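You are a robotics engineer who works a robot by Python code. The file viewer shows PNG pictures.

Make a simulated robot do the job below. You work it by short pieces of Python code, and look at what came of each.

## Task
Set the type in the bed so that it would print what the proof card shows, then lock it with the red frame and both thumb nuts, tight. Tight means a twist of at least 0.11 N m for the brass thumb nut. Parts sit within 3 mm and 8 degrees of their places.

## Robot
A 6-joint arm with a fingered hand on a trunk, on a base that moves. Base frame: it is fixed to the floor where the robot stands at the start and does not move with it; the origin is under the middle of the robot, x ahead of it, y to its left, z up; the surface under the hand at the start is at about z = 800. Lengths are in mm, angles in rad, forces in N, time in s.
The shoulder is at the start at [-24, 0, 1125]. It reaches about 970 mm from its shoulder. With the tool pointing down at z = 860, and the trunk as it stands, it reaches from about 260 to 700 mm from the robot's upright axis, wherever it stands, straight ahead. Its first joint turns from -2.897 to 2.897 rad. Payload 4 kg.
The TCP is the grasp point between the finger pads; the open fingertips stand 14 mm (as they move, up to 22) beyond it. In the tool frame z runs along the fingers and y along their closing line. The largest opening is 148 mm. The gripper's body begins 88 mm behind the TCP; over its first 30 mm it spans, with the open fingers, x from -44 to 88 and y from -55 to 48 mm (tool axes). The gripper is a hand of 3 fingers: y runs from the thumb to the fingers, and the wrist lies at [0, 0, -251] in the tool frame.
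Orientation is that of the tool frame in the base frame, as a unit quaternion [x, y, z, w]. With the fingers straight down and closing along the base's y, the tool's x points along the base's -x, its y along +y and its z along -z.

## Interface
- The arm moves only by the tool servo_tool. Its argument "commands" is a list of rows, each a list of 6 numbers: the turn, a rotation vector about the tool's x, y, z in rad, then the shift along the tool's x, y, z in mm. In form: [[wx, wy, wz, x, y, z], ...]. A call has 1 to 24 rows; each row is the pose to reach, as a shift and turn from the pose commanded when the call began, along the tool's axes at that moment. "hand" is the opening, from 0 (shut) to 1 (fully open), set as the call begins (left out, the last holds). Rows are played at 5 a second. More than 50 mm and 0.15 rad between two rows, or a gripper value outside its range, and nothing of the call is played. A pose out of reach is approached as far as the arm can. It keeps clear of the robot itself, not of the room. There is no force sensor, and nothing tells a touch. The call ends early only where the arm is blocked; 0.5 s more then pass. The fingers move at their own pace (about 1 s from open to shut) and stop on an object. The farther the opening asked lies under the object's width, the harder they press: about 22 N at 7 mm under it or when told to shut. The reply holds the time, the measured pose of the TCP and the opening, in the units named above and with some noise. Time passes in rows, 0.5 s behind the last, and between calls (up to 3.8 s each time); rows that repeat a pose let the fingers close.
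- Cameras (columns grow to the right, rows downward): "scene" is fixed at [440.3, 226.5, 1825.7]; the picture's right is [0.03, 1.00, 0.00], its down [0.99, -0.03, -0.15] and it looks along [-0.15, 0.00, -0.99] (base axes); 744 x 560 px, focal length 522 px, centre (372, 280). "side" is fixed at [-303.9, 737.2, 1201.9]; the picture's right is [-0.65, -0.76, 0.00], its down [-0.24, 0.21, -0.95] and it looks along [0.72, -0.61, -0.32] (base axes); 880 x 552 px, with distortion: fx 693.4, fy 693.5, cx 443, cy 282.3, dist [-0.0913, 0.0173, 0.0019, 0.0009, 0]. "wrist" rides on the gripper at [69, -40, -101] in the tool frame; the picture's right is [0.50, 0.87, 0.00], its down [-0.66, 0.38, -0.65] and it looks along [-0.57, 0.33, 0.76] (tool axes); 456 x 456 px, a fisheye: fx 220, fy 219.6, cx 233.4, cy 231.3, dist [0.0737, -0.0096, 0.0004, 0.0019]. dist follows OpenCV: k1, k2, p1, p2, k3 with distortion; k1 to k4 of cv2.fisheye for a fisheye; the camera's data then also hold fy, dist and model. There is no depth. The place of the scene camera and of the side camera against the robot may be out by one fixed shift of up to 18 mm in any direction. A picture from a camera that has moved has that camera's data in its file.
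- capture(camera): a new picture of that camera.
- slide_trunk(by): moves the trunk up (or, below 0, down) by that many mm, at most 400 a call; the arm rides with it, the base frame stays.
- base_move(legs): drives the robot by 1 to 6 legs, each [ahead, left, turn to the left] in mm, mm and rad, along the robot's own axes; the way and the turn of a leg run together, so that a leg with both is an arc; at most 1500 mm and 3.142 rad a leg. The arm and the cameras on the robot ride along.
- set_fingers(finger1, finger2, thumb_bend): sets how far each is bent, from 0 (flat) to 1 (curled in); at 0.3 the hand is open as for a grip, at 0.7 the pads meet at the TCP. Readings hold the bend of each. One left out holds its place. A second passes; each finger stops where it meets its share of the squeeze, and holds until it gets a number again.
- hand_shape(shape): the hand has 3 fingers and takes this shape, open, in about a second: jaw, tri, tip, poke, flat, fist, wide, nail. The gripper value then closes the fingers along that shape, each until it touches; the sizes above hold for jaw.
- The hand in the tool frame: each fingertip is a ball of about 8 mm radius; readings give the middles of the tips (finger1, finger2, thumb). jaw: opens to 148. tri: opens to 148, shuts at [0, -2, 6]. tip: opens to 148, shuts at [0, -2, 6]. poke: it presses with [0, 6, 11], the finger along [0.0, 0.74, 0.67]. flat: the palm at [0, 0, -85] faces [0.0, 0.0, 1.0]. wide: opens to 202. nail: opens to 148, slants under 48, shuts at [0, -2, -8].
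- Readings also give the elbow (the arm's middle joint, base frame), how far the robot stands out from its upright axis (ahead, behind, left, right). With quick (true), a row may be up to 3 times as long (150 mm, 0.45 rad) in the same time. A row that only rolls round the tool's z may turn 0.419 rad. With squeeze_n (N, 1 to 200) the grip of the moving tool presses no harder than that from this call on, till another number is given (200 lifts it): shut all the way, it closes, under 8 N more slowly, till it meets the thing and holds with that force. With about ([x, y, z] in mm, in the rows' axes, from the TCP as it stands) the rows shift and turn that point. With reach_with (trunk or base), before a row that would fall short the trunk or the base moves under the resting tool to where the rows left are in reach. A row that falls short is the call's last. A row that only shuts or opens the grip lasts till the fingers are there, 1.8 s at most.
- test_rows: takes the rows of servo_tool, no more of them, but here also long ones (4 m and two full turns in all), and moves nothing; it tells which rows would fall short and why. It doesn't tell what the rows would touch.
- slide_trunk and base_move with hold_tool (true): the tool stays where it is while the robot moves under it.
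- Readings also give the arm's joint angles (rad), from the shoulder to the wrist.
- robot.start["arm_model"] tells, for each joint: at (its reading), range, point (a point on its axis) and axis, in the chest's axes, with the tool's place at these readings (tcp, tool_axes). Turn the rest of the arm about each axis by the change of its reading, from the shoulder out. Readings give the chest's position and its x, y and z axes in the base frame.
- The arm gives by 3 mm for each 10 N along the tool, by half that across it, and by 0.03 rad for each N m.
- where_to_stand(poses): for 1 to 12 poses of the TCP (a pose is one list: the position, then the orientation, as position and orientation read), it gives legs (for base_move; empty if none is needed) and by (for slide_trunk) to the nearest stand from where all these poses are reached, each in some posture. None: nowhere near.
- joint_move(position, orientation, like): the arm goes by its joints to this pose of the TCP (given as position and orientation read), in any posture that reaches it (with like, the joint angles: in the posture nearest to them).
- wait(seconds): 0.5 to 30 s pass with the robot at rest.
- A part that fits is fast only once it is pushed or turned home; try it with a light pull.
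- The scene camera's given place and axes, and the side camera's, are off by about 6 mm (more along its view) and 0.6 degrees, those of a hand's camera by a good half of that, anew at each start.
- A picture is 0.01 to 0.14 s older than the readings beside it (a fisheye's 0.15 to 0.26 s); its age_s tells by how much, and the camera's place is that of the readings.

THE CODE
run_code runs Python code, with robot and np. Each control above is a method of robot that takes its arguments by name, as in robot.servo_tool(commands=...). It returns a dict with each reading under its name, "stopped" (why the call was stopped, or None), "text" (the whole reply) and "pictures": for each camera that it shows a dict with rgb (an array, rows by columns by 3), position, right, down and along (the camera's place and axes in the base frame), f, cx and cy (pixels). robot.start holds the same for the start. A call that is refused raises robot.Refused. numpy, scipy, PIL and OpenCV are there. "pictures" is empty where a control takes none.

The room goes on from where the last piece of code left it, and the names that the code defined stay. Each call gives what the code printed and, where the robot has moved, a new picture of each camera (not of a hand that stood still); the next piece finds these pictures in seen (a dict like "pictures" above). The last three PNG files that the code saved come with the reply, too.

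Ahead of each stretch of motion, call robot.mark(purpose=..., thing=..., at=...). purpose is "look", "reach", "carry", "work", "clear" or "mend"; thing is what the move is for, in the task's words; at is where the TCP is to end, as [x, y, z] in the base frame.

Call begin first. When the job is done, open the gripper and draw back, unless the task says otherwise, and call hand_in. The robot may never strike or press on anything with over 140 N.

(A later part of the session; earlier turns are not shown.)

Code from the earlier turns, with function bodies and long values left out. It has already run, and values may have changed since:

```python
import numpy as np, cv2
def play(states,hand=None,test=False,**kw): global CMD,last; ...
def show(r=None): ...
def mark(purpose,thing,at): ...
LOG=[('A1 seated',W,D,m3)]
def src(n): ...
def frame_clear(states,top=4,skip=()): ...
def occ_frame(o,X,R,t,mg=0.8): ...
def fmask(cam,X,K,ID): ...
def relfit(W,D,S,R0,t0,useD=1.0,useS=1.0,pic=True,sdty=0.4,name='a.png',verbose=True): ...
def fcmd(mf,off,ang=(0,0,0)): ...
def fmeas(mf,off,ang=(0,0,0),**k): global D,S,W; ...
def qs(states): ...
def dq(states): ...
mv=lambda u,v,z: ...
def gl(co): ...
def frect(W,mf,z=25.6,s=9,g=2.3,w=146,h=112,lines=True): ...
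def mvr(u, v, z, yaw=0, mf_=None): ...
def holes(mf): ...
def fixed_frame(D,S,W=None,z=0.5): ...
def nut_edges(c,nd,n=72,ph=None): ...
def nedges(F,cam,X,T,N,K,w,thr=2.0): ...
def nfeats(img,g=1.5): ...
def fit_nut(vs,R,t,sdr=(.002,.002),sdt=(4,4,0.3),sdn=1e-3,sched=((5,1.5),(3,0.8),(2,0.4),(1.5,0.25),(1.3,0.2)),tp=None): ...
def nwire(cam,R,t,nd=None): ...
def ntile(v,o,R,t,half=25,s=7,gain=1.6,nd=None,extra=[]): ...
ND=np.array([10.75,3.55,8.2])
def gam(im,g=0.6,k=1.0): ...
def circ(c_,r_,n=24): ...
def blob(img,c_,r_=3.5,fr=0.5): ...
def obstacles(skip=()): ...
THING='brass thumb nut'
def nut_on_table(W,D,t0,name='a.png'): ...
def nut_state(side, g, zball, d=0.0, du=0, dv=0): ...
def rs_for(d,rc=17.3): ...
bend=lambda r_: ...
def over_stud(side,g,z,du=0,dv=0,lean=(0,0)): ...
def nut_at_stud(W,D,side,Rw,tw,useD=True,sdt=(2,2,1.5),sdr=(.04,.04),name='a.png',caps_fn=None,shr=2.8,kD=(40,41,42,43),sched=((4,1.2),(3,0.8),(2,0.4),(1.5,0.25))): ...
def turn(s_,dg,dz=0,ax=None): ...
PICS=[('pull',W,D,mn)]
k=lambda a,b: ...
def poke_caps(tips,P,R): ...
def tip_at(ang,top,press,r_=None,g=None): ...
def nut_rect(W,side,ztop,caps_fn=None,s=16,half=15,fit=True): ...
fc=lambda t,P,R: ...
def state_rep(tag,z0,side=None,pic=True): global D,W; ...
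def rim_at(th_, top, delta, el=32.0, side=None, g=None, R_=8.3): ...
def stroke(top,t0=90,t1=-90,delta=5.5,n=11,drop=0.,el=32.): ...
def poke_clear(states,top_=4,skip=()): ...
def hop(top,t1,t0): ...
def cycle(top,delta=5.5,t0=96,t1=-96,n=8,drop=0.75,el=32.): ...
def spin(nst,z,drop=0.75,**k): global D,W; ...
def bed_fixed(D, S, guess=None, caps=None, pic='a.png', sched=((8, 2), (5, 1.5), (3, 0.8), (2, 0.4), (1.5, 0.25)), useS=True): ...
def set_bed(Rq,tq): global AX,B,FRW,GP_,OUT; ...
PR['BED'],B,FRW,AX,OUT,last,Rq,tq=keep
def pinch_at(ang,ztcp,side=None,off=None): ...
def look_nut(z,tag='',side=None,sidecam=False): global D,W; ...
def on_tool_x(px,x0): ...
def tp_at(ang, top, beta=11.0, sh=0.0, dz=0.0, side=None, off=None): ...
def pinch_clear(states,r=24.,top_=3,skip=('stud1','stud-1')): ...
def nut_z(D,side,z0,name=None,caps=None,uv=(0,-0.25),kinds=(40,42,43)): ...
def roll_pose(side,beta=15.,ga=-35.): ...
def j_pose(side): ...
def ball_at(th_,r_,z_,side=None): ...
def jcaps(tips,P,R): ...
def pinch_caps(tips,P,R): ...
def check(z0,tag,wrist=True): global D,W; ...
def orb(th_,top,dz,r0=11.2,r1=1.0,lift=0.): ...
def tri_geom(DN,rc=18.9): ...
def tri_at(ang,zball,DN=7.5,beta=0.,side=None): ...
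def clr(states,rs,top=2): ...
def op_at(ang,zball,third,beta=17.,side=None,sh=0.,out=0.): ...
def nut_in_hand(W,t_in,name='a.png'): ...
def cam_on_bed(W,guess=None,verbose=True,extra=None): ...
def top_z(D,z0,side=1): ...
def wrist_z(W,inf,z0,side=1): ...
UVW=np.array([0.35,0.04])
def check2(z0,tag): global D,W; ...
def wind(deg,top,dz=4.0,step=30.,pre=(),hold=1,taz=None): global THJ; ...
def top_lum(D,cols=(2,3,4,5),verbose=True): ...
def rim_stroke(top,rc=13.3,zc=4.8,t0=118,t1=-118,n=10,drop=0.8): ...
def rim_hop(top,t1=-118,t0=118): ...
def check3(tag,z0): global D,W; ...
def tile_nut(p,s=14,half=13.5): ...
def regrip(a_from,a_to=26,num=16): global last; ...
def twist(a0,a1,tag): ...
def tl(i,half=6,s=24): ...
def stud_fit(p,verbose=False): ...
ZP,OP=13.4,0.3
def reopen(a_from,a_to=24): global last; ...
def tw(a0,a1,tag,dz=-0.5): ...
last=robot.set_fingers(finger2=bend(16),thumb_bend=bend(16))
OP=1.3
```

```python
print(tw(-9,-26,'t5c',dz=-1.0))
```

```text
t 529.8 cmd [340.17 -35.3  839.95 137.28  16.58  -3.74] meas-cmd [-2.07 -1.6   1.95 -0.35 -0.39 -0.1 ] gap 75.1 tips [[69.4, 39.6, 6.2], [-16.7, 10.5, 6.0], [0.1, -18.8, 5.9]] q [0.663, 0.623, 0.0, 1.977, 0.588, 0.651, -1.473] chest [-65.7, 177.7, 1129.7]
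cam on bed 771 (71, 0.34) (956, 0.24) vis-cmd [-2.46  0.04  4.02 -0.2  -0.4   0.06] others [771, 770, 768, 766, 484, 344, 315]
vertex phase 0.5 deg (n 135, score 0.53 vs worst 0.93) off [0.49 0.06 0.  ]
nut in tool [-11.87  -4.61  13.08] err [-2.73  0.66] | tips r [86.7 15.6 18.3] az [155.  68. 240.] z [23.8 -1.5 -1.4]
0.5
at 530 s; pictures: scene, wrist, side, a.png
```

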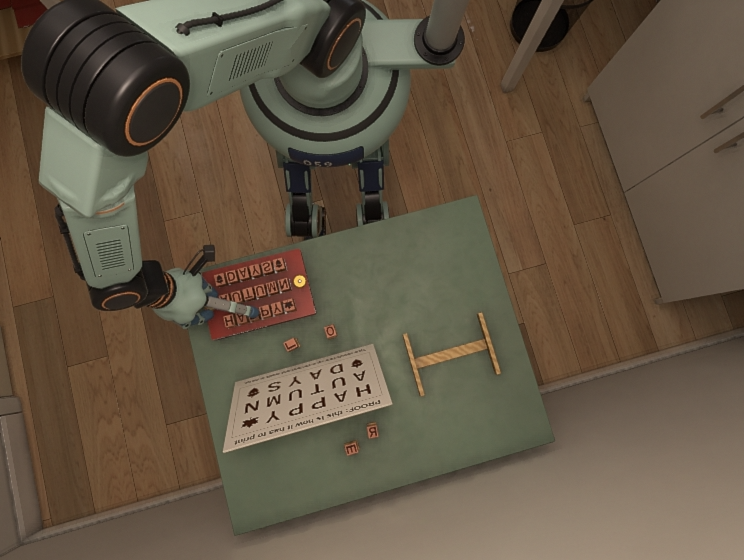

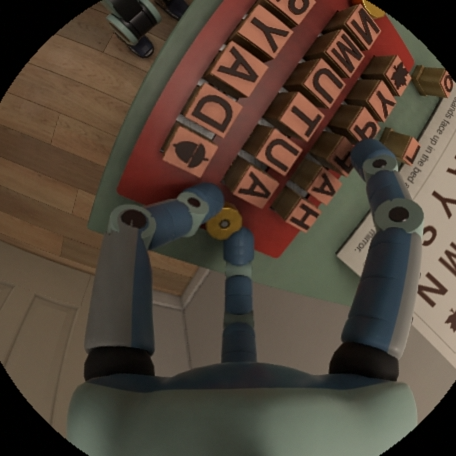

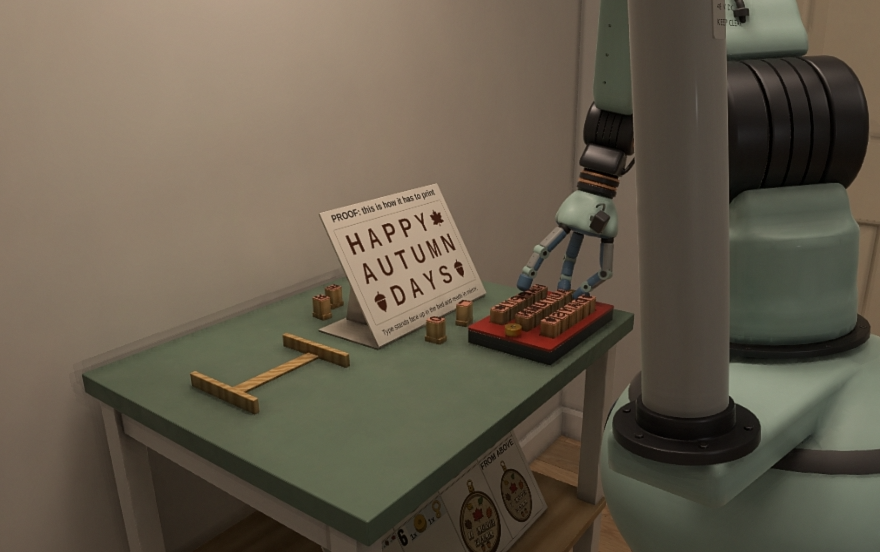

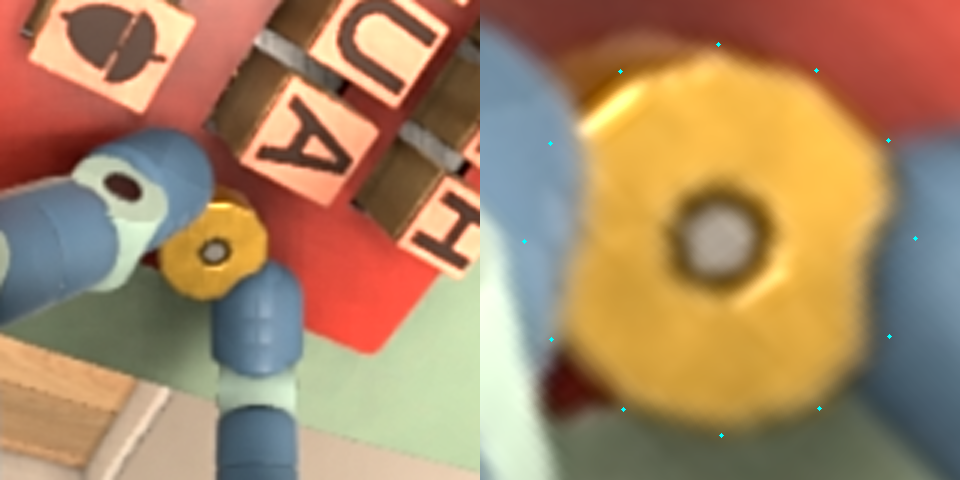

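```python
OP=1.3
mark('reach',THING,op_at(24,ZP,0,out=OP))
p0=reopen(-26)
mark('work',THING,op_at(-24,ZP-1,0,out=OP))
last=robot.set_fingers(finger2=bend(16),thumb_bend=bend(16))
print(look_nut(6.9,'closed6')[0])
print(tw(24,8,'t6a',dz=-1.0))
```

```text
t 533.5 cmd [334.12 -36.61 840.95 187.28  13.53  10.3 ] meas-cmd [-1.02 -0.09  3.15 -0.02 -0.43 -0.03] gap 80.8 tips [[69.4, 39.6, 6.2], [-22.9, 13.2, 4.1], [0.2, -25.3, 5.4]] q [0.574, 0.67, 0.0, 1.843, 0.223, 0.808, -1.936] chest [-66.7, 177.9, 1129.4]
frame moved [ 8.23  0.1  -0.01] turned -0.6 sd [0.25 0.13] [{300: (27, -0.09, 0.21), 301: (13, -0.07, 0.07), 310: (98, -0.0, 0.04), 311: (57, -0.02, 0.07)}]
side z [15.69 15.72 16.18  5.68] median 15.71
cam on bed 680 (38, 1.21) (841, 0.2) vis-cmd [-1.25  0.22  3.57 -0.43 -0.43 -0.03] others [680, 498, 497, 495, 245, 151, 103]
vertex phase 27.5 deg (n 191, score 0.25 vs worst 0.91) off [0.15 0.11 0.  ]
nut in tool [-11.1   -6.73  13.54] err [-1.96 -1.45] | tips r [86.9 23.4 21.8] az [204. 106. -61.] z [24.4 -0.4 -1.1]
wrist z 7.07 sd 0.15 {40: (40, -0.06, 0.12), 41: (32, -0.17, 0.24), 42: (5, -0.03, 0.14)}
(15.706713636345984, np.float64(7.06653353939555), np.float64(27.5)) protrude 0.12
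cam on bed 660 (41, 1.23) (826, 0.22) vis-cmd [-0.99 -1.58  4.36 -0.3  -0.62 -0.07] others [660, 653, 642, 469, 253, 172, 167]
vertex phase 28.5 deg (n 139, score 0.39 vs worst 0.97) off [ 0.07  0.15 -0.  ]
nut in tool [-10.34  -5.21  14.8 ] err [-1.2   0.07] | tips r [85.3 17.5 19. ] az [204. 108. -67.] z [25.  -0.  -1.9]
28.5
t 535.7 cmd [335.9  -35.62 839.95 171.28  15.84   6.17] meas-cmd [-2.2  -1.58  3.45 -0.24 -0.38 -0.05] gap 74.4 tips [[69.4, 39.6, 6.2], [-18.0, 10.4, 6.6], [-0.3, -16.7, 7.8]] q [0.613, 0.66, 0.0, 1.873, 0.333, 0.778, -1.78] chest [-67.3, 176.4, 1130.6]
cam on bed 724 (64, 0.92) (886, 0.22) vis-cmd [-2.94 -1.03  5.73 -0.78 -0.71 -0.05] others [724, 713, 712, 712, 711, 539, 404]
vertex phase 5.5 deg (n 101, score 0.35 vs worst 0.91) off [ 0.52  0.27 -0.  ]
nut in tool [-12.48  -4.57  14.73] err [-3.35  0.71] | tips r [86.9 15.8 16.7] az [189.  98. -91.] z [25.1 -0.7 -1.2]
5.5
at 536 s; pictures: scene, wrist, side, b.png, a.png
```

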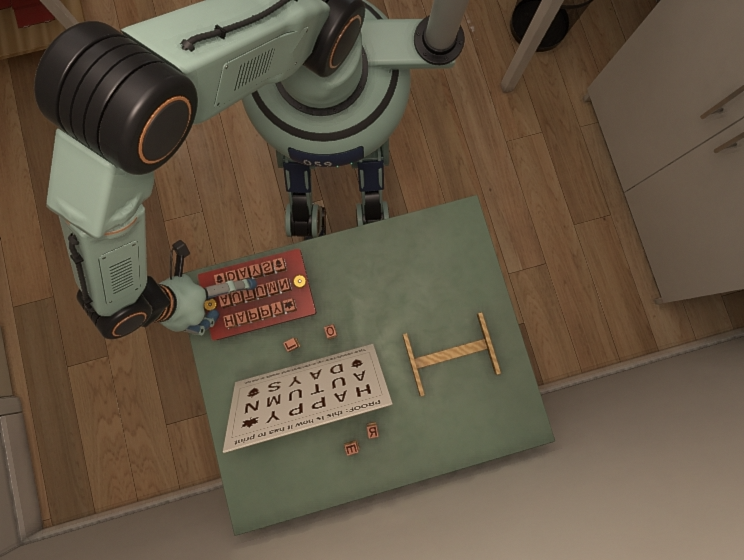

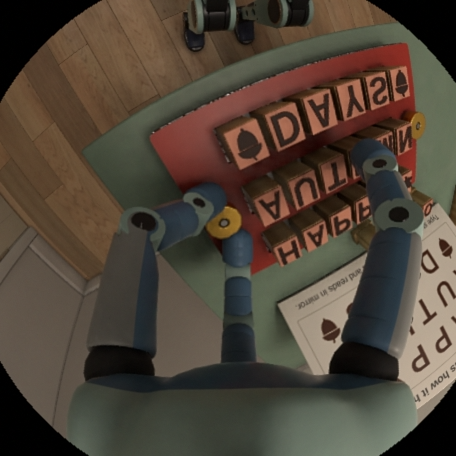

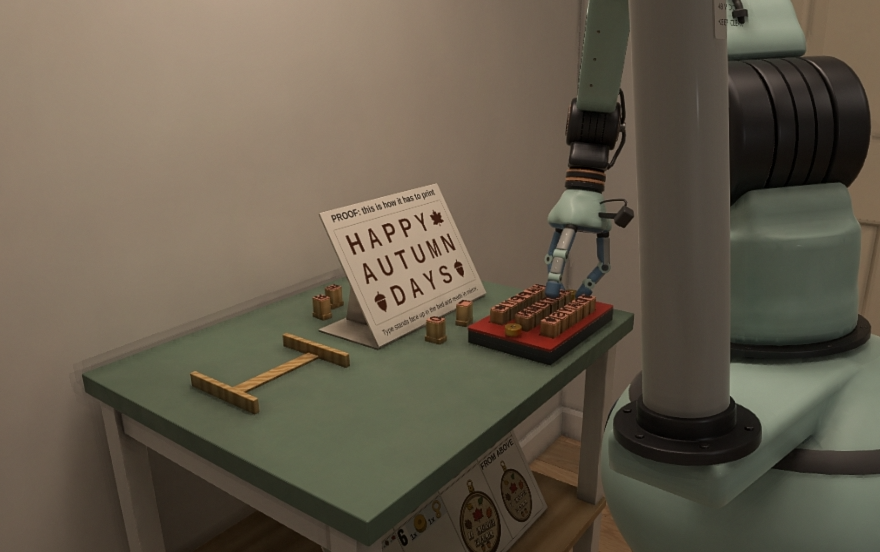

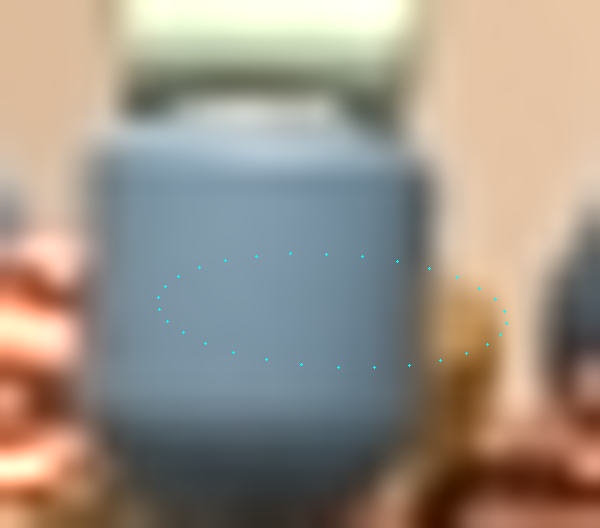

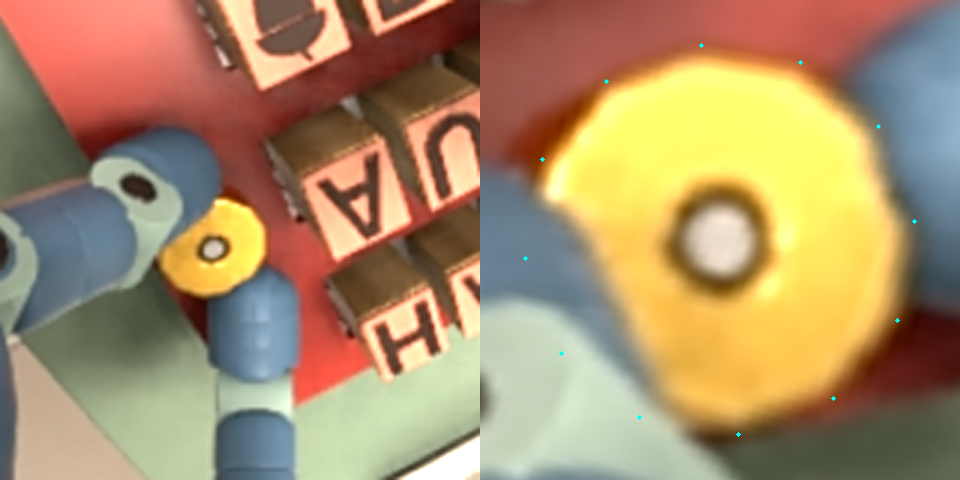

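```python
print('UVW',UVW)
for i in range(30,len(PICS)):
    p=PICS[i]
    try:
        inf=p[6]; tips=np.array(p[3]['fingertips'])@inf['R'].T+inf['P']; rel=tips-inf['tn']-[0,0,ND[2]]
        print(i,p[0],'t',p[3].get('clock'),'ph',p[5],'r',np.hypot(rel[:,0],rel[:,1]).round(1),'az',(np.degrees(np.arctan2(rel[:,1],rel[:,0]))-OUT[1]).round(0),end=' '); wrist_z(p[1],inf,p[4])
    except Exception as e: print('err',e)
for i in range(19,30):
    p=PICS[i]; inf=p[6]; tips=np.array(p[3]['fingertips'])@inf['R'].T+inf['P']; rel=tips-inf['tn']-[0,0,ND[2]]
    print(i,p[0],'t',p[3].get('clock'),'ph',p[5],'r',np.hypot(rel[:,0],rel[:,1]).round(1),'az',(np.degrees(np.arctan2(rel[:,1],rel[:,0]))-OUT[-1]).round(0),'z',rel[:,2].round(1),p[3].get('bend'))
```

```text
UVW [0.35 0.04]
30 hoverJ2 t 453.9 ph 5.0 r [65.1 76.8 11.3] az [206. 140.  60.] wrist z 11.79 sd 0.17 {40: (34, 0.03, 0.18), 41: (31, 0.12, 0.16), 42: (14, 0.1, 0.15)}
31 base2 t 453.9 ph 5.0 r [65.2 77.  11.4] az [206. 140.  61.] wrist z 11.78 sd 0.17 {40: (34, 0.03, 0.19), 41: (31, 0.13, 0.17), 42: (14, 0.07, 0.15)}
32 w2a t 457.2 ph 1.0 r [73.5 81.4  9.1] az [205. 145. 115.] wrist z 11.74 sd 0.21 {40: (19, -0.06, 0.17), 41: (28, 0.2, 0.21), 42: (11, -0.12, 0.12)}
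33 w2b t 462.5 ph 1.0 r [80.9 77.7  3.6] az [ 181.  122. -102.] wrist z 10.82 sd 0.26 {40: (2, -1.62, 1.62), 41: (20, -0.02, 0.42), 42: (7, -0.38, 0.39)}
34 free2 t 464.4 ph 9.0 r [83.  90.5 15.4] az [172. 119. 116.] wrist z 11.39 sd 0.19 {40: (33, -0.06, 0.13), 41: (31, -0.09, 0.24), 42: (3, -0.02, 0.03)}
35 rim1 t 467.9 ph 25.5 r [83.6 91.1 16.5] az [172. 119. 119.] wrist z 10.61 sd 0.18 {40: (39, -0.12, 0.24), 41: (31, -0.21, 0.3), 42: (4, -0.26, 0.26)}
36 rim2 t 475.0 ph 27.0 r [85.  90.1 14.9] az [173. 120. 129.] wrist z 9.24 sd 0.19 {40: (29, -0.16, 0.29), 41: (31, -0.14, 0.29), 42: (7, -0.04, 0.31)}
37 rim3 t 478.5 ph 27.5 r [85.8 91.  16.6] az [173. 121. 129.] wrist z 8.68 sd 0.19 {40: (31, -0.08, 0.38), 41: (32, -0.14, 0.28), 42: (5, 0.56, 0.56)}
38 rim4 t 482.0 ph 9.5 r [84.1 90.3 14.6] az [173. 120. 122.] wrist z 7.95 sd 0.19 {40: (30, -0.09, 0.22), 41: (31, -0.16, 0.19)}
39 hoverP2 t 484.8 ph 9.0 r [74.3 23.6 23.6] az [208. 110. -53.] wrist z 6.88 sd 0.20 {40: (40, 0.0, 0.18), 41: (17, -0.01, 0.14), 42: (2, 1.57, 1.57)}
40 closed2 t 488.0 ph 11.0 r [74.3 15.7 17.2] az [208. 112. -55.] wrist z 6.88 sd 0.23 {40: (23, -0.09, 0.23), 41: (22, -0.08, 0.34), 42: (1, 1.69, 1.69)}
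41 tw2a t 489.9 ph 27.5 r [76.  16.3 17.7] az [189. 100. -85.] wrist z 7.47 sd 0.24 {40: (24, -0.14, 0.33), 41: (22, -0.01, 0.4), 42: (2, 1.78, 1.78)}
42 tw2b t 491.2 ph 24.5 r [75.1 15.8 17.5] az [173.  89. -98.] wrist z 7.31 sd 0.24 {40: (24, -0.14, 0.26), 41: (20, -0.21, 0.3), 42: (2, 1.54, 1.54)}
43 deep2 t 492.6 ph 13.5 r [75.4 13.9 18. ] az [173.  92. -99.] wrist z 7.33 sd 0.24 {40: (22, -0.07, 0.27), 41: (17, -0.07, 0.22)}
44 tw2c t 494.2 ph 23.0 r [75.2 14.9 16.5] az [156.  63. 239.] wrist z 6.87 sd 0.25 {40: (22, -0.04, 0.24), 41: (19, -0.14, 0.34), 42: (5, 0.13, 0.13)}
45 regrip t 497.7 ph 22.5 r [75.3 23.5 23. ] az [205. 108. -54.] wrist z 6.95 sd 0.15 {40: (40, -0.01, 0.13), 41: (32, -0.12, 0.28), 42: (5, -0.04, 0.15)}
46 closed3 t 499.0 ph 23.0 r [73.7 14.9 16.9] az [207. 115. -62.] wrist z 6.77 sd 0.24 {40: (24, -0.03, 0.17), 41: (17, -0.04, 0.22)}
47 tw3a t 500.5 ph 15.0 r [75.  15.  16.7] az [189. 100. -81.] wrist z 7.31 sd 0.25 {40: (22, -0.11, 0.26), 41: (20, -0.19, 0.31)}
48 tw3b t 501.8 ph 27.5 r [75.6 11.8 14.6] az [ 173.   84. -100.] wrist z 7.01 sd 0.29 {40: (20, -0.09, 0.19), 41: (13, -0.16, 0.16)}
49 tw3c t 503.3 ph 9.0 r [75.  12.2 14.3] az [156.  66. 241.] wrist z 6.91 sd 0.29 {40: (21, -0.06, 0.2), 41: (10, -0.34, 0.34), 42: (6, 0.13, 0.2)}
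50 regrip t 506.8 ph 11.0 r [77.4 22.5 25. ] az [207. 112. -60.] wrist z 6.83 sd 0.15 {40: (39, -0.02, 0.15), 41: (33, -0.15, 0.28), 42: (7, 0.11, 0.26)}
51 tw4a t 510.3 ph 28.5 r [77.7 14.  17.1] az [190. 108. -92.] wrist z 7.38 sd 0.25 {40: (24, -0.01, 0.23), 41: (18, -0.04, 0.36)}
52 t3b t 511.9 ph 13.5 r [75.9 13.7 17.3] az [ 173.   68. -102.] wrist z 6.92 sd 0.26 {40: (23, -0.11, 0.25), 41: (18, -0.17, 0.23)}
53 t3c t 513.4 ph 14.5 r [75.3 14.2 18.9] az [156.  52. 245.] wrist z 6.63 sd 0.24 {40: (22, -0.01, 0.27), 41: (25, -0.1, 0.29), 42: (7, 0.43, 0.43)}
54 regrip t 517.0 ph 9.0 r [73.5 21.8 22.4] az [206. 112. -54.] wrist z 7.02 sd 0.15 {40: (40, -0.04, 0.14), 41: (32, -0.15, 0.23), 42: (4, 0.18, 0.26)}
55 t4a t 519.8 ph 19.0 r [74.6 14.6 16.3] az [188.  79. -74.] wrist z 7.08 sd 0.25 {40: (23, -0.11, 0.27), 41: (18, -0.03, 0.17)}
56 t4b t 521.3 ph 24.5 r [75.2 13.5 11.3] az [172.  10. 243.] wrist z 6.76 sd 0.22 {40: (24, 0.02, 0.14), 41: (3, 0.03, 0.03)}
57 reopen t 524.5 ph 25.0 r [87.4 22.4 23.7] az [204. 108. -60.] wrist z 6.95 sd 0.15 {40: (40, -0.08, 0.12), 41: (32, -0.07, 0.21), 42: (11, -0.21, 0.21)}
58 closed5 t 525.5 ph 1.0 r [88.6 16.  16.9] az [205. 131. -78.] wrist z 7.44 sd 0.23 {40: (26, -0.1, 0.25), 41: (17, -0.13, 0.34)}
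59 t5a t 527.0 ph 14.5 r [88.5 15.9 17.4] az [189. 117. -94.] wrist z 7.42 sd 0.22 {40: (26, -0.07, 0.22), 41: (21, -0.11, 0.4)}
60 t5b t 528.5 ph 6.5 r [87.6 16.2 17. ] az [171.  88. 252.] wrist z 7.68 sd 0.23 {40: (26, -0.15, 0.31), 41: (19, -0.25, 0.29)}
61 t5c t 529.8 ph 0.5 r [86.7 15.6 18.3] az [155.  68. 240.] wrist z 7.24 sd 0.22 {40: (23, -0.21, 0.25), 41: (23, -0.26, 0.35), 42: (9, 0.09, 0.1)}
62 reopen t 533.5 ph 27.5 r [86.9 23.4 21.8] az [204. 106. -61.] wrist z 7.07 sd 0.15 {40: (40, -0.06, 0.12), 41: (32, -0.17, 0.24), 42: (5, -0.03, 0.14)}
63 closed6 t 534.4 ph 28.5 r [85.3 17.5 19. ] az [204. 108. -67.] wrist z 6.97 sd 0.20 {40: (27, -0.01, 0.13), 41: (26, 0.0, 0.31), 42: (2, 1.36, 1.36)}
64 t6a t 535.7 ph 5.5 r [86.9 15.8 16.7] az [189.  98. -91.] wrist z 7.40 sd 0.25 {40: (25, -0.11, 0.27), 41: (15, -0.07, 0.31)}
19 wind2 t 415.8 ph 5.0 r [67.  65.8 14.9] az [-164. -236.  -24.] z [25.7 26.2  6.8] [0.5, 0.5, 0.47]
20 held t 415.8 ph 29.5 r [67.  71.9 12.2] az [-171. -240.   -0.] z [25.3 25.5  6.2] [0.5, 0.5, 0.47]
21 hoverP t 420.6 ph 29.5 r [24.2 71.1 28.5] az [ -56. -162. -259.] z [21.5 44.3 21.8] [0.57, 0.4, 0.6]
22 downP t 422.1 ph 0.0 r [25.  71.3 25.5] az [ -62. -160. -259.] z [ 1.3 23.3  1. ] [0.59, 0.4, 0.6]
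23 closedP t 423.4 ph 0.5 r [17.8 70.8 15.8] az [ -71. -161. -245.] z [ 1.1 23.2  2.2] [0.63, 0.4, 0.65]
24 twP1 t 424.6 ph 28.5 r [14.  72.7 13.9] az [-102. -173. -249.] z [ 4.9 25.2  5. ] [0.67, 0.4, 0.65]
25 downP2 t 427.3 ph 0.0 r [22.8 68.8 23.4] az [ -68. -174. -277.] z [-0.9 21.  -1.9] [0.6, 0.4, 0.6]
26 closedP2 t 428.6 ph 29.5 r [16.6 68.4 16.4] az [ -82. -175. -269.] z [-0.4 20.6 -0.4] [0.63, 0.4, 0.65]
27 twP2 t 429.9 ph 29.0 r [12.9 69.6 12.9] az [ -91. -185. -271.] z [-2.8 18.7  0. ] [0.65, 0.4, 0.65]
28 twP3 t 431.4 ph 0.5 r [14.7 71.3 17.2] az [-122. -201.   75.] z [-1.9 19.3 -4. ] [0.65, 0.4, 0.65]
29 nut1done t 434.0 ph 29.0 r [22.5 71.2 26.4] az [ -99. -201.   60.] z [21.6 44.9 20.8] [0.59, 0.4, 0.59]
at 536 s; pictures: none, as the robot has not moved
```

```python
print(tw(8,-9,'t6b',dz=-1.3))
print(tw(-9,-26,'t6c',dz=-1.3))
```

```text
t 537.1 cmd [338.01 -35.14 839.65 154.28  16.95   1.27] meas-cmd [-3.51 -1.16  4.15 -0.31 -0.47 -0.14] gap 74.4 tips [[69.4, 39.6, 6.2], [-18.9, 10.6, 6.8], [-0.3, -16.7, 7.8]] q [0.642, 0.641, 0.0, 1.925, 0.457, 0.719, -1.623] chest [-67.0, 176.5, 1130.6]
cam on bed 752 (53, 0.63) (928, 0.21) vis-cmd [-3.08  0.19  6.05 -0.73 -0.86 -0.13] others [752, 752, 752, 750, 699, 514, 284]
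vertex phase 17.5 deg (n 97, score 0.35 vs worst 1.04) off [0.6  0.09 0.  ]
nut in tool [-13.05  -4.83  14.61] err [-3.91  0.44] | tips r [87.6 16.3 16.9] az [172.  82. 250.] z [24.9 -1.  -1.2]
17.5
t 538.1 cmd [340.17 -35.3  839.65 137.28  16.58  -3.74] meas-cmd [-3.17 -0.2   3.65 -0.26 -0.02  0.22] gap 74.4 tips [[69.4, 39.6, 6.2], [-18.9, 10.6, 6.8], [-0.3, -16.7, 7.8]] q [0.665, 0.621, 0.0, 1.979, 0.585, 0.658, -1.471] chest [-67.1, 176.5, 1130.6]
cam on bed 790 (91, 0.48) (959, 0.24) vis-cmd [-3.39  0.83  5.57 -0.61 -0.12  0.47] others [790, 789, 787, 786, 785, 470, 279]
vertex phase 4.5 deg (n 120, score 0.56 vs worst 0.92) off [ 0.41 -0.02  0.  ]
nut in tool [-13.23  -4.01  14.05] err [-4.09  1.26] | tips r [87.2 15.6 17.6] az [156.  64. 234.] z [25.3 -1.7 -1.6]
4.5
at 539 s; pictures: scene, wrist, side, a.png
```

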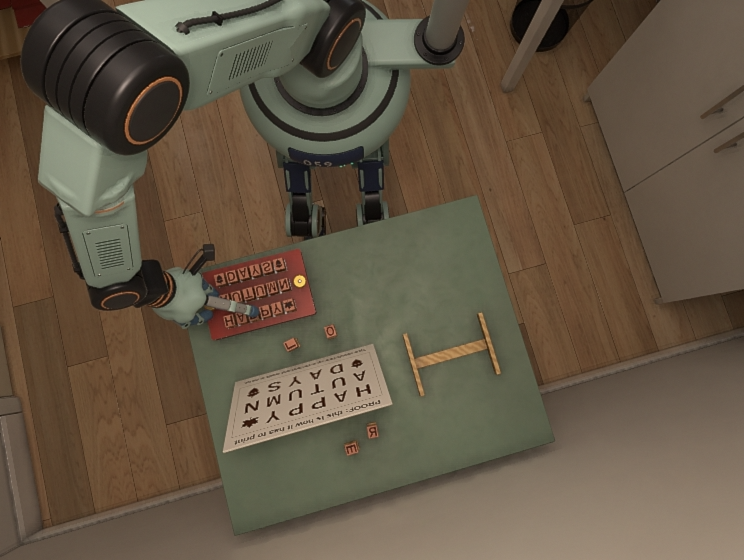

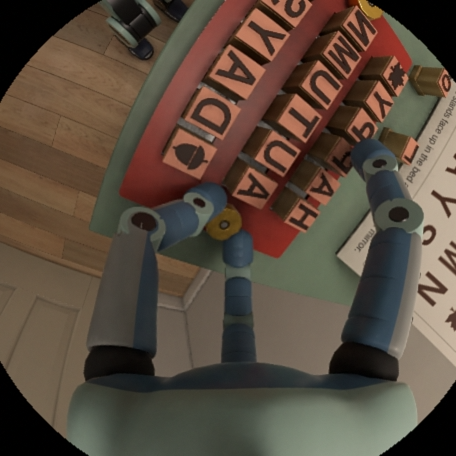

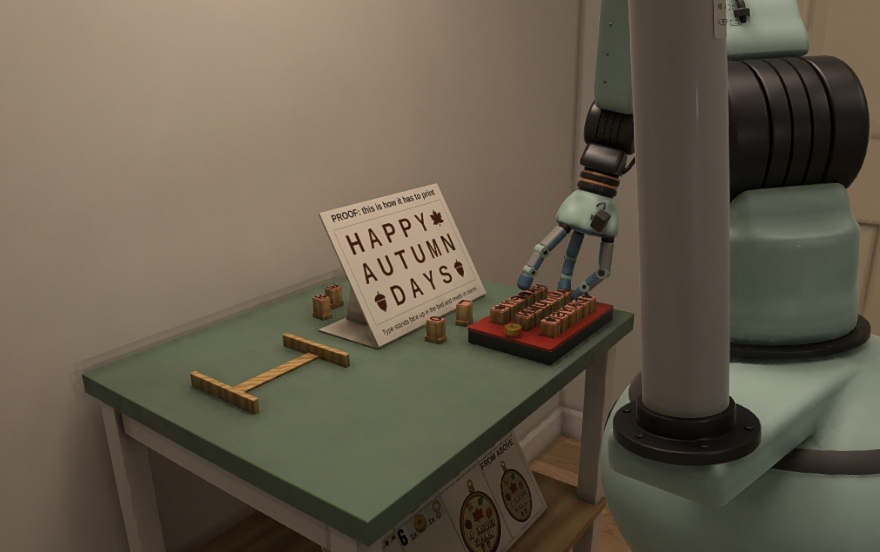

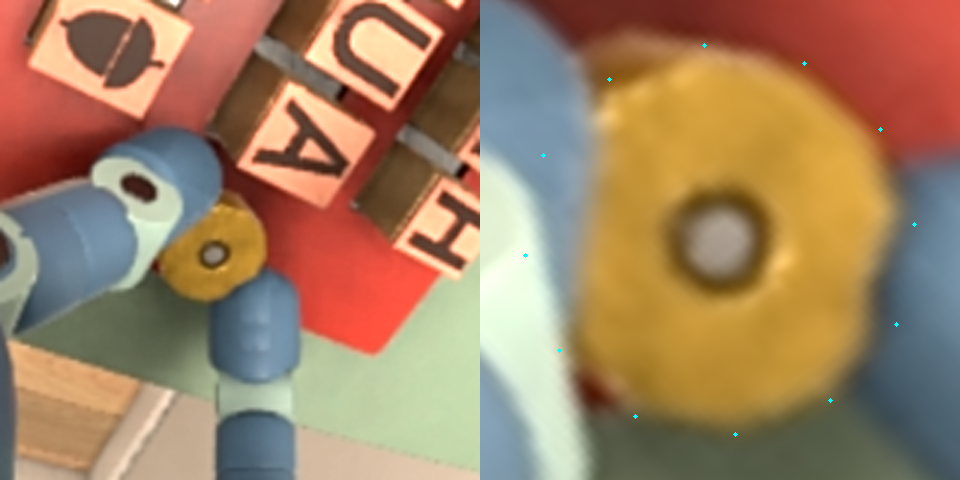

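```python
def reopen(a_from,a_to=24,sq=None):
    global last
    last=robot.set_fingers(finger2=bend(26),thumb_bend=bend(26))
    n=max(4,int(np.ceil((a_to-a_from)/8))+1)
    rows=[op_at(a_,ZP+1.3,0,out=OP+0.5) for a_ in np.linspace(a_from,a_to,n)[1:-1]]+[op_at(a_to,ZP+0.4,0,out=OP),op_at(a_to,ZP,0,out=OP),op_at(a_to,ZP,0,out=OP)]
    play(rows,**({} if sq is None else dict(squeeze_n=sq))); show(); r_=check3('reopen',6.9); print(r_, 'protrude %.2f'%stud_fit(PICS[-1])[0]); return r_[2]
mark('reach',THING,op_at(24,ZP,0,out=OP))
p0=reopen(-26,sq=4)
mark('work',THING,op_at(-24,ZP-1,0,out=OP))
last=robot.set_fingers(finger2=bend(16),thumb_bend=bend(16))
print(look_nut(6.9,'closed7')[0], last['fingertips'])
```

```text
t 541.8 cmd [334.12 -36.61 840.95 187.28  13.53  10.3 ] meas-cmd [-2.92 -2.89  3.05  0.21 -0.14 -0.18] gap 81.0 tips [[69.4, 39.6, 6.2], [-23.3, 12.7, 6.2], [-0.1, -27.4, 5.6]] q [0.581, 0.67, 0.0, 1.841, 0.232, 0.813, -1.948] chest [-66.7, 177.2, 1130.0]
frame moved [ 8.14 -0.2  -0.01] turned -1.02 sd [0.25 0.13] [{300: (27, -0.13, 0.21), 301: (16, -0.03, 0.05), 310: (98, -0.02, 0.05), 311: (57, 0.01, 0.08)}]
side z [16.17 16.09 16.28 17.26] median 16.22
cam on bed 669 (30, 0.72) (815, 0.21) vis-cmd [-1.53 -0.65  3.62 -0.79  0.1  -0.27] others [669, 665, 665, 664, 614, 242, 171]
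vertex phase 4.5 deg (n 189, score 0.18 vs worst 0.85) off [ 0.19  0.05 -0.  ]
nut in tool [-11.05  -5.98  13.67] err [-1.91 -0.71] | tips r [86.3 22.6 24.3] az [204. 105. -58.] z [24.9 -2.4 -1.9]
wrist z 6.94 sd 0.15 {40: (39, -0.02, 0.12), 41: (33, -0.12, 0.21), 42: (4, -0.29, 0.31)}
(16.22238033558248, np.float64(6.937746385358196), np.float64(4.5)) protrude 0.32
cam on bed 628 (24, 0.37) (820, 0.24) vis-cmd [-2.51 -0.05  2.56 -0.47  0.3  -0.22] others [628, 628, 628, 627, 626, 625, 625]
vertex phase 7.0 deg (n 143, score 0.47 vs worst 1.04) off [ 0.05  0.03 -0.01]
nut in tool [-11.77  -5.97  12.35] err [-2.64 -0.69] | tips r [87.2 18.6 19.2] az [204. 119. -68.] z [24.  -2.1 -3.3]
7.0 [[69.4, 39.6, 6.2], [-17.7, 12.0, 6.2], [-0.3, -21.5, 6.8]]
at 544 s; pictures: scene, wrist, side, b.png, a.png
```

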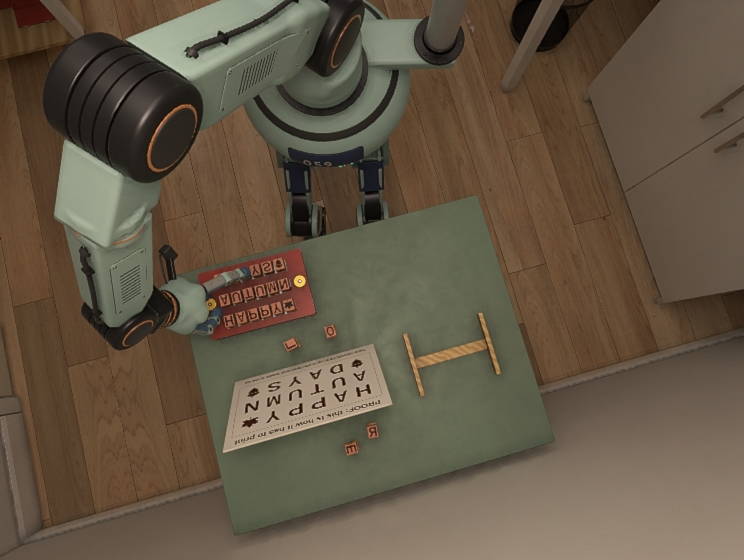

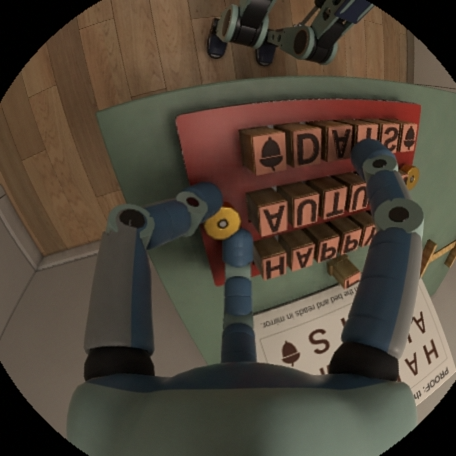

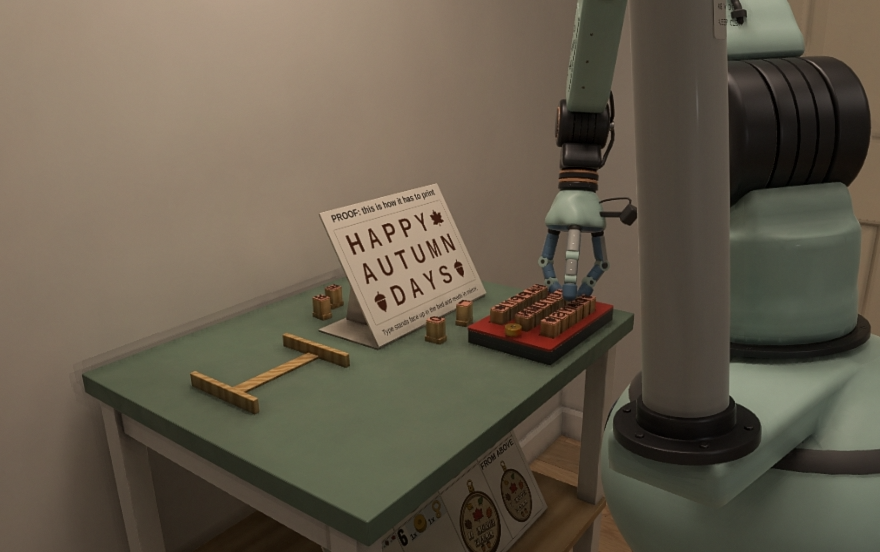

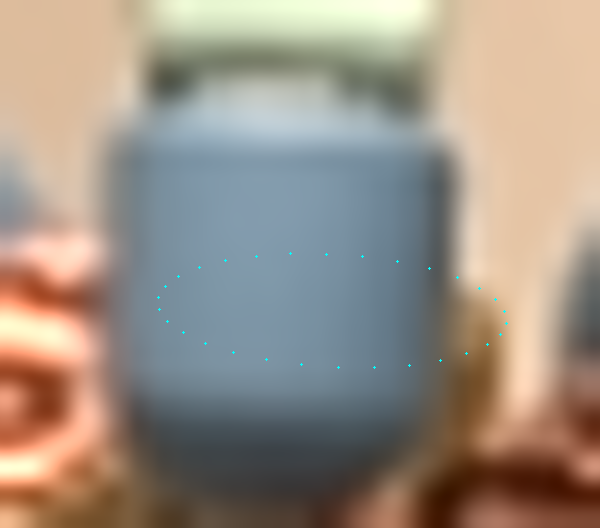

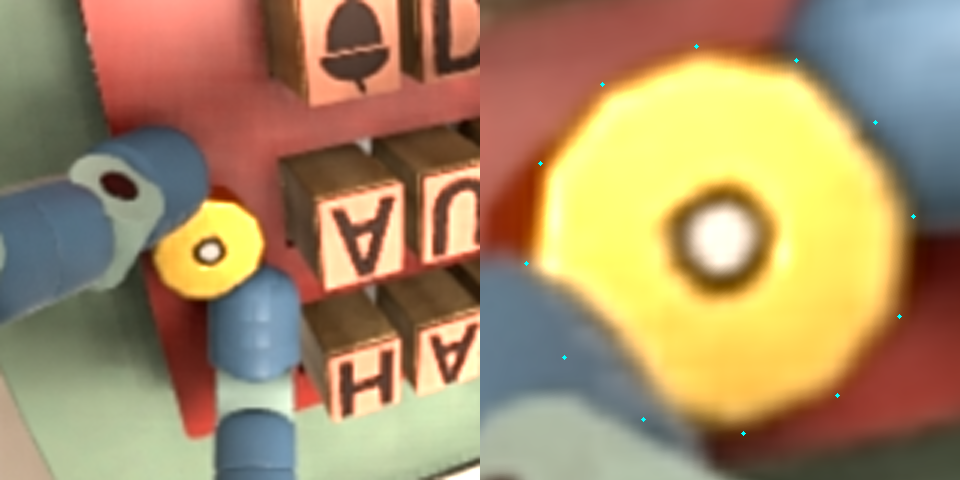

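```python
print(tw(24,6,'t7a',dz=0.))
```

```text
t 545.0 cmd [336.14 -35.53 840.95 169.28  16.05   5.61] meas-cmd [-4.84  1.63  1.95 -0.37  0.13 -0.13] gap 74.7 tips [[69.4, 39.6, 6.2], [-15.9, 10.6, 6.0], [-0.1, -16.9, 5.7]] q [0.618, 0.66, 0.0, 1.881, 0.36, 0.773, -1.772] chest [-67.9, 177.4, 1129.6]
cam on bed 716 (63, 0.67) (891, 0.23) vis-cmd [-3.93  1.54  3.8  -0.9  -0.26 -0.11] others [716, 715, 712, 711, 708, 312, 86]
vertex phase 21.5 deg (n 101, score 0.47 vs worst 1.07) off [0.6  0.34 0.  ]
nut in tool [-14.73  -5.64  12.96] err [-5.59 -0.37] | tips r [89.5 15.5 17.6] az [ 187.  113. -100.] z [24.7 -0.6 -0.1]
21.5
at 545 s; pictures: scene, wrist, side, a.png
```

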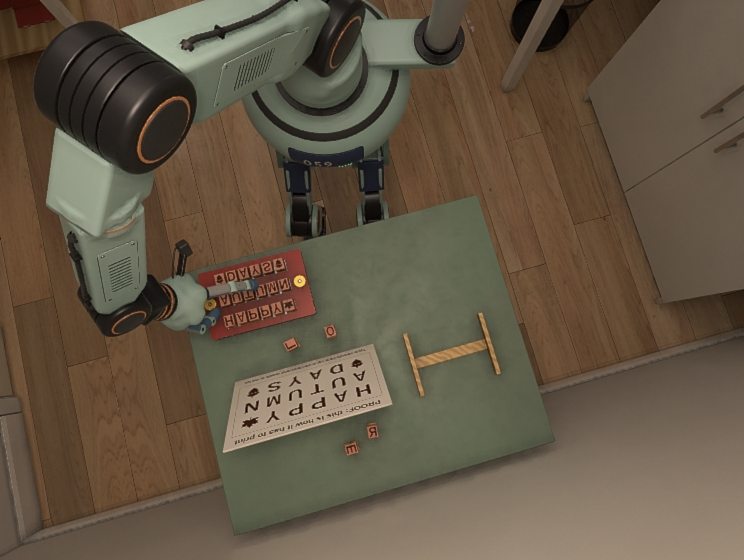

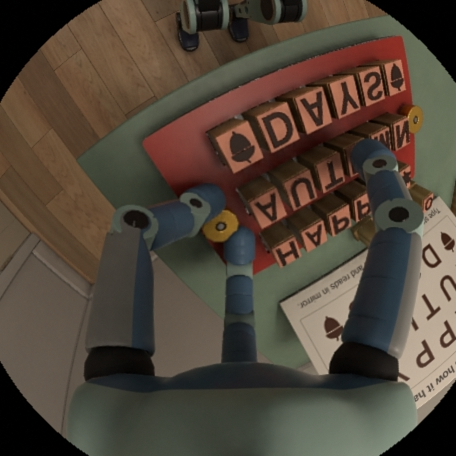

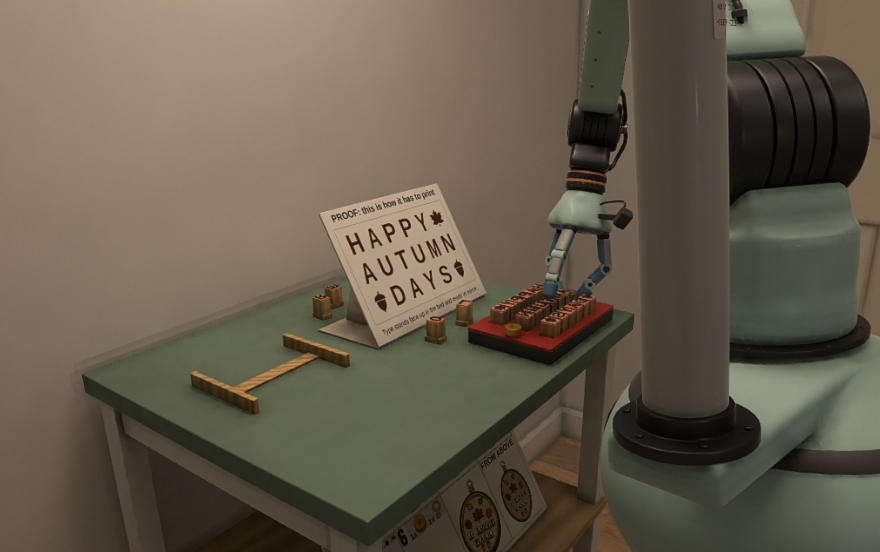

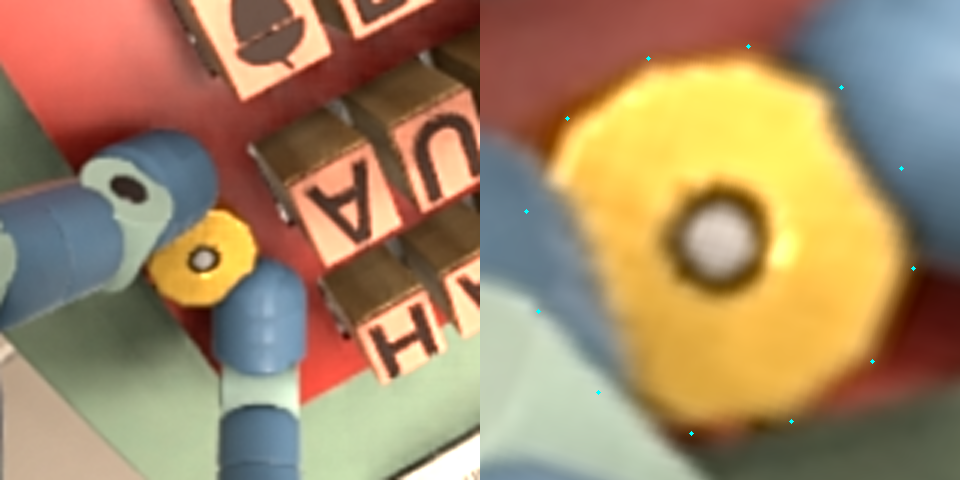

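```python
for i,(c,r) in enumerate(LOG):
    if r.get('clock',0)>318:
        t=np.array(r['fingertips']); d=np.array(r['position'])-c[:3]
        print(i,r['clock'],r['shape'],'cmd',np.round(c,1).tolist(),'d',d.round(1).tolist(),'r',np.hypot(t[:,0],t[:,1]).round(1).tolist(),'z',t[:,2].round(1).tolist())
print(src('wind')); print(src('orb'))
```

```text
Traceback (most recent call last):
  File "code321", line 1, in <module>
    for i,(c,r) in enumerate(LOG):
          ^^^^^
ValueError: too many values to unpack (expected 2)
at 545 s; pictures: none, as the robot has not moved
```

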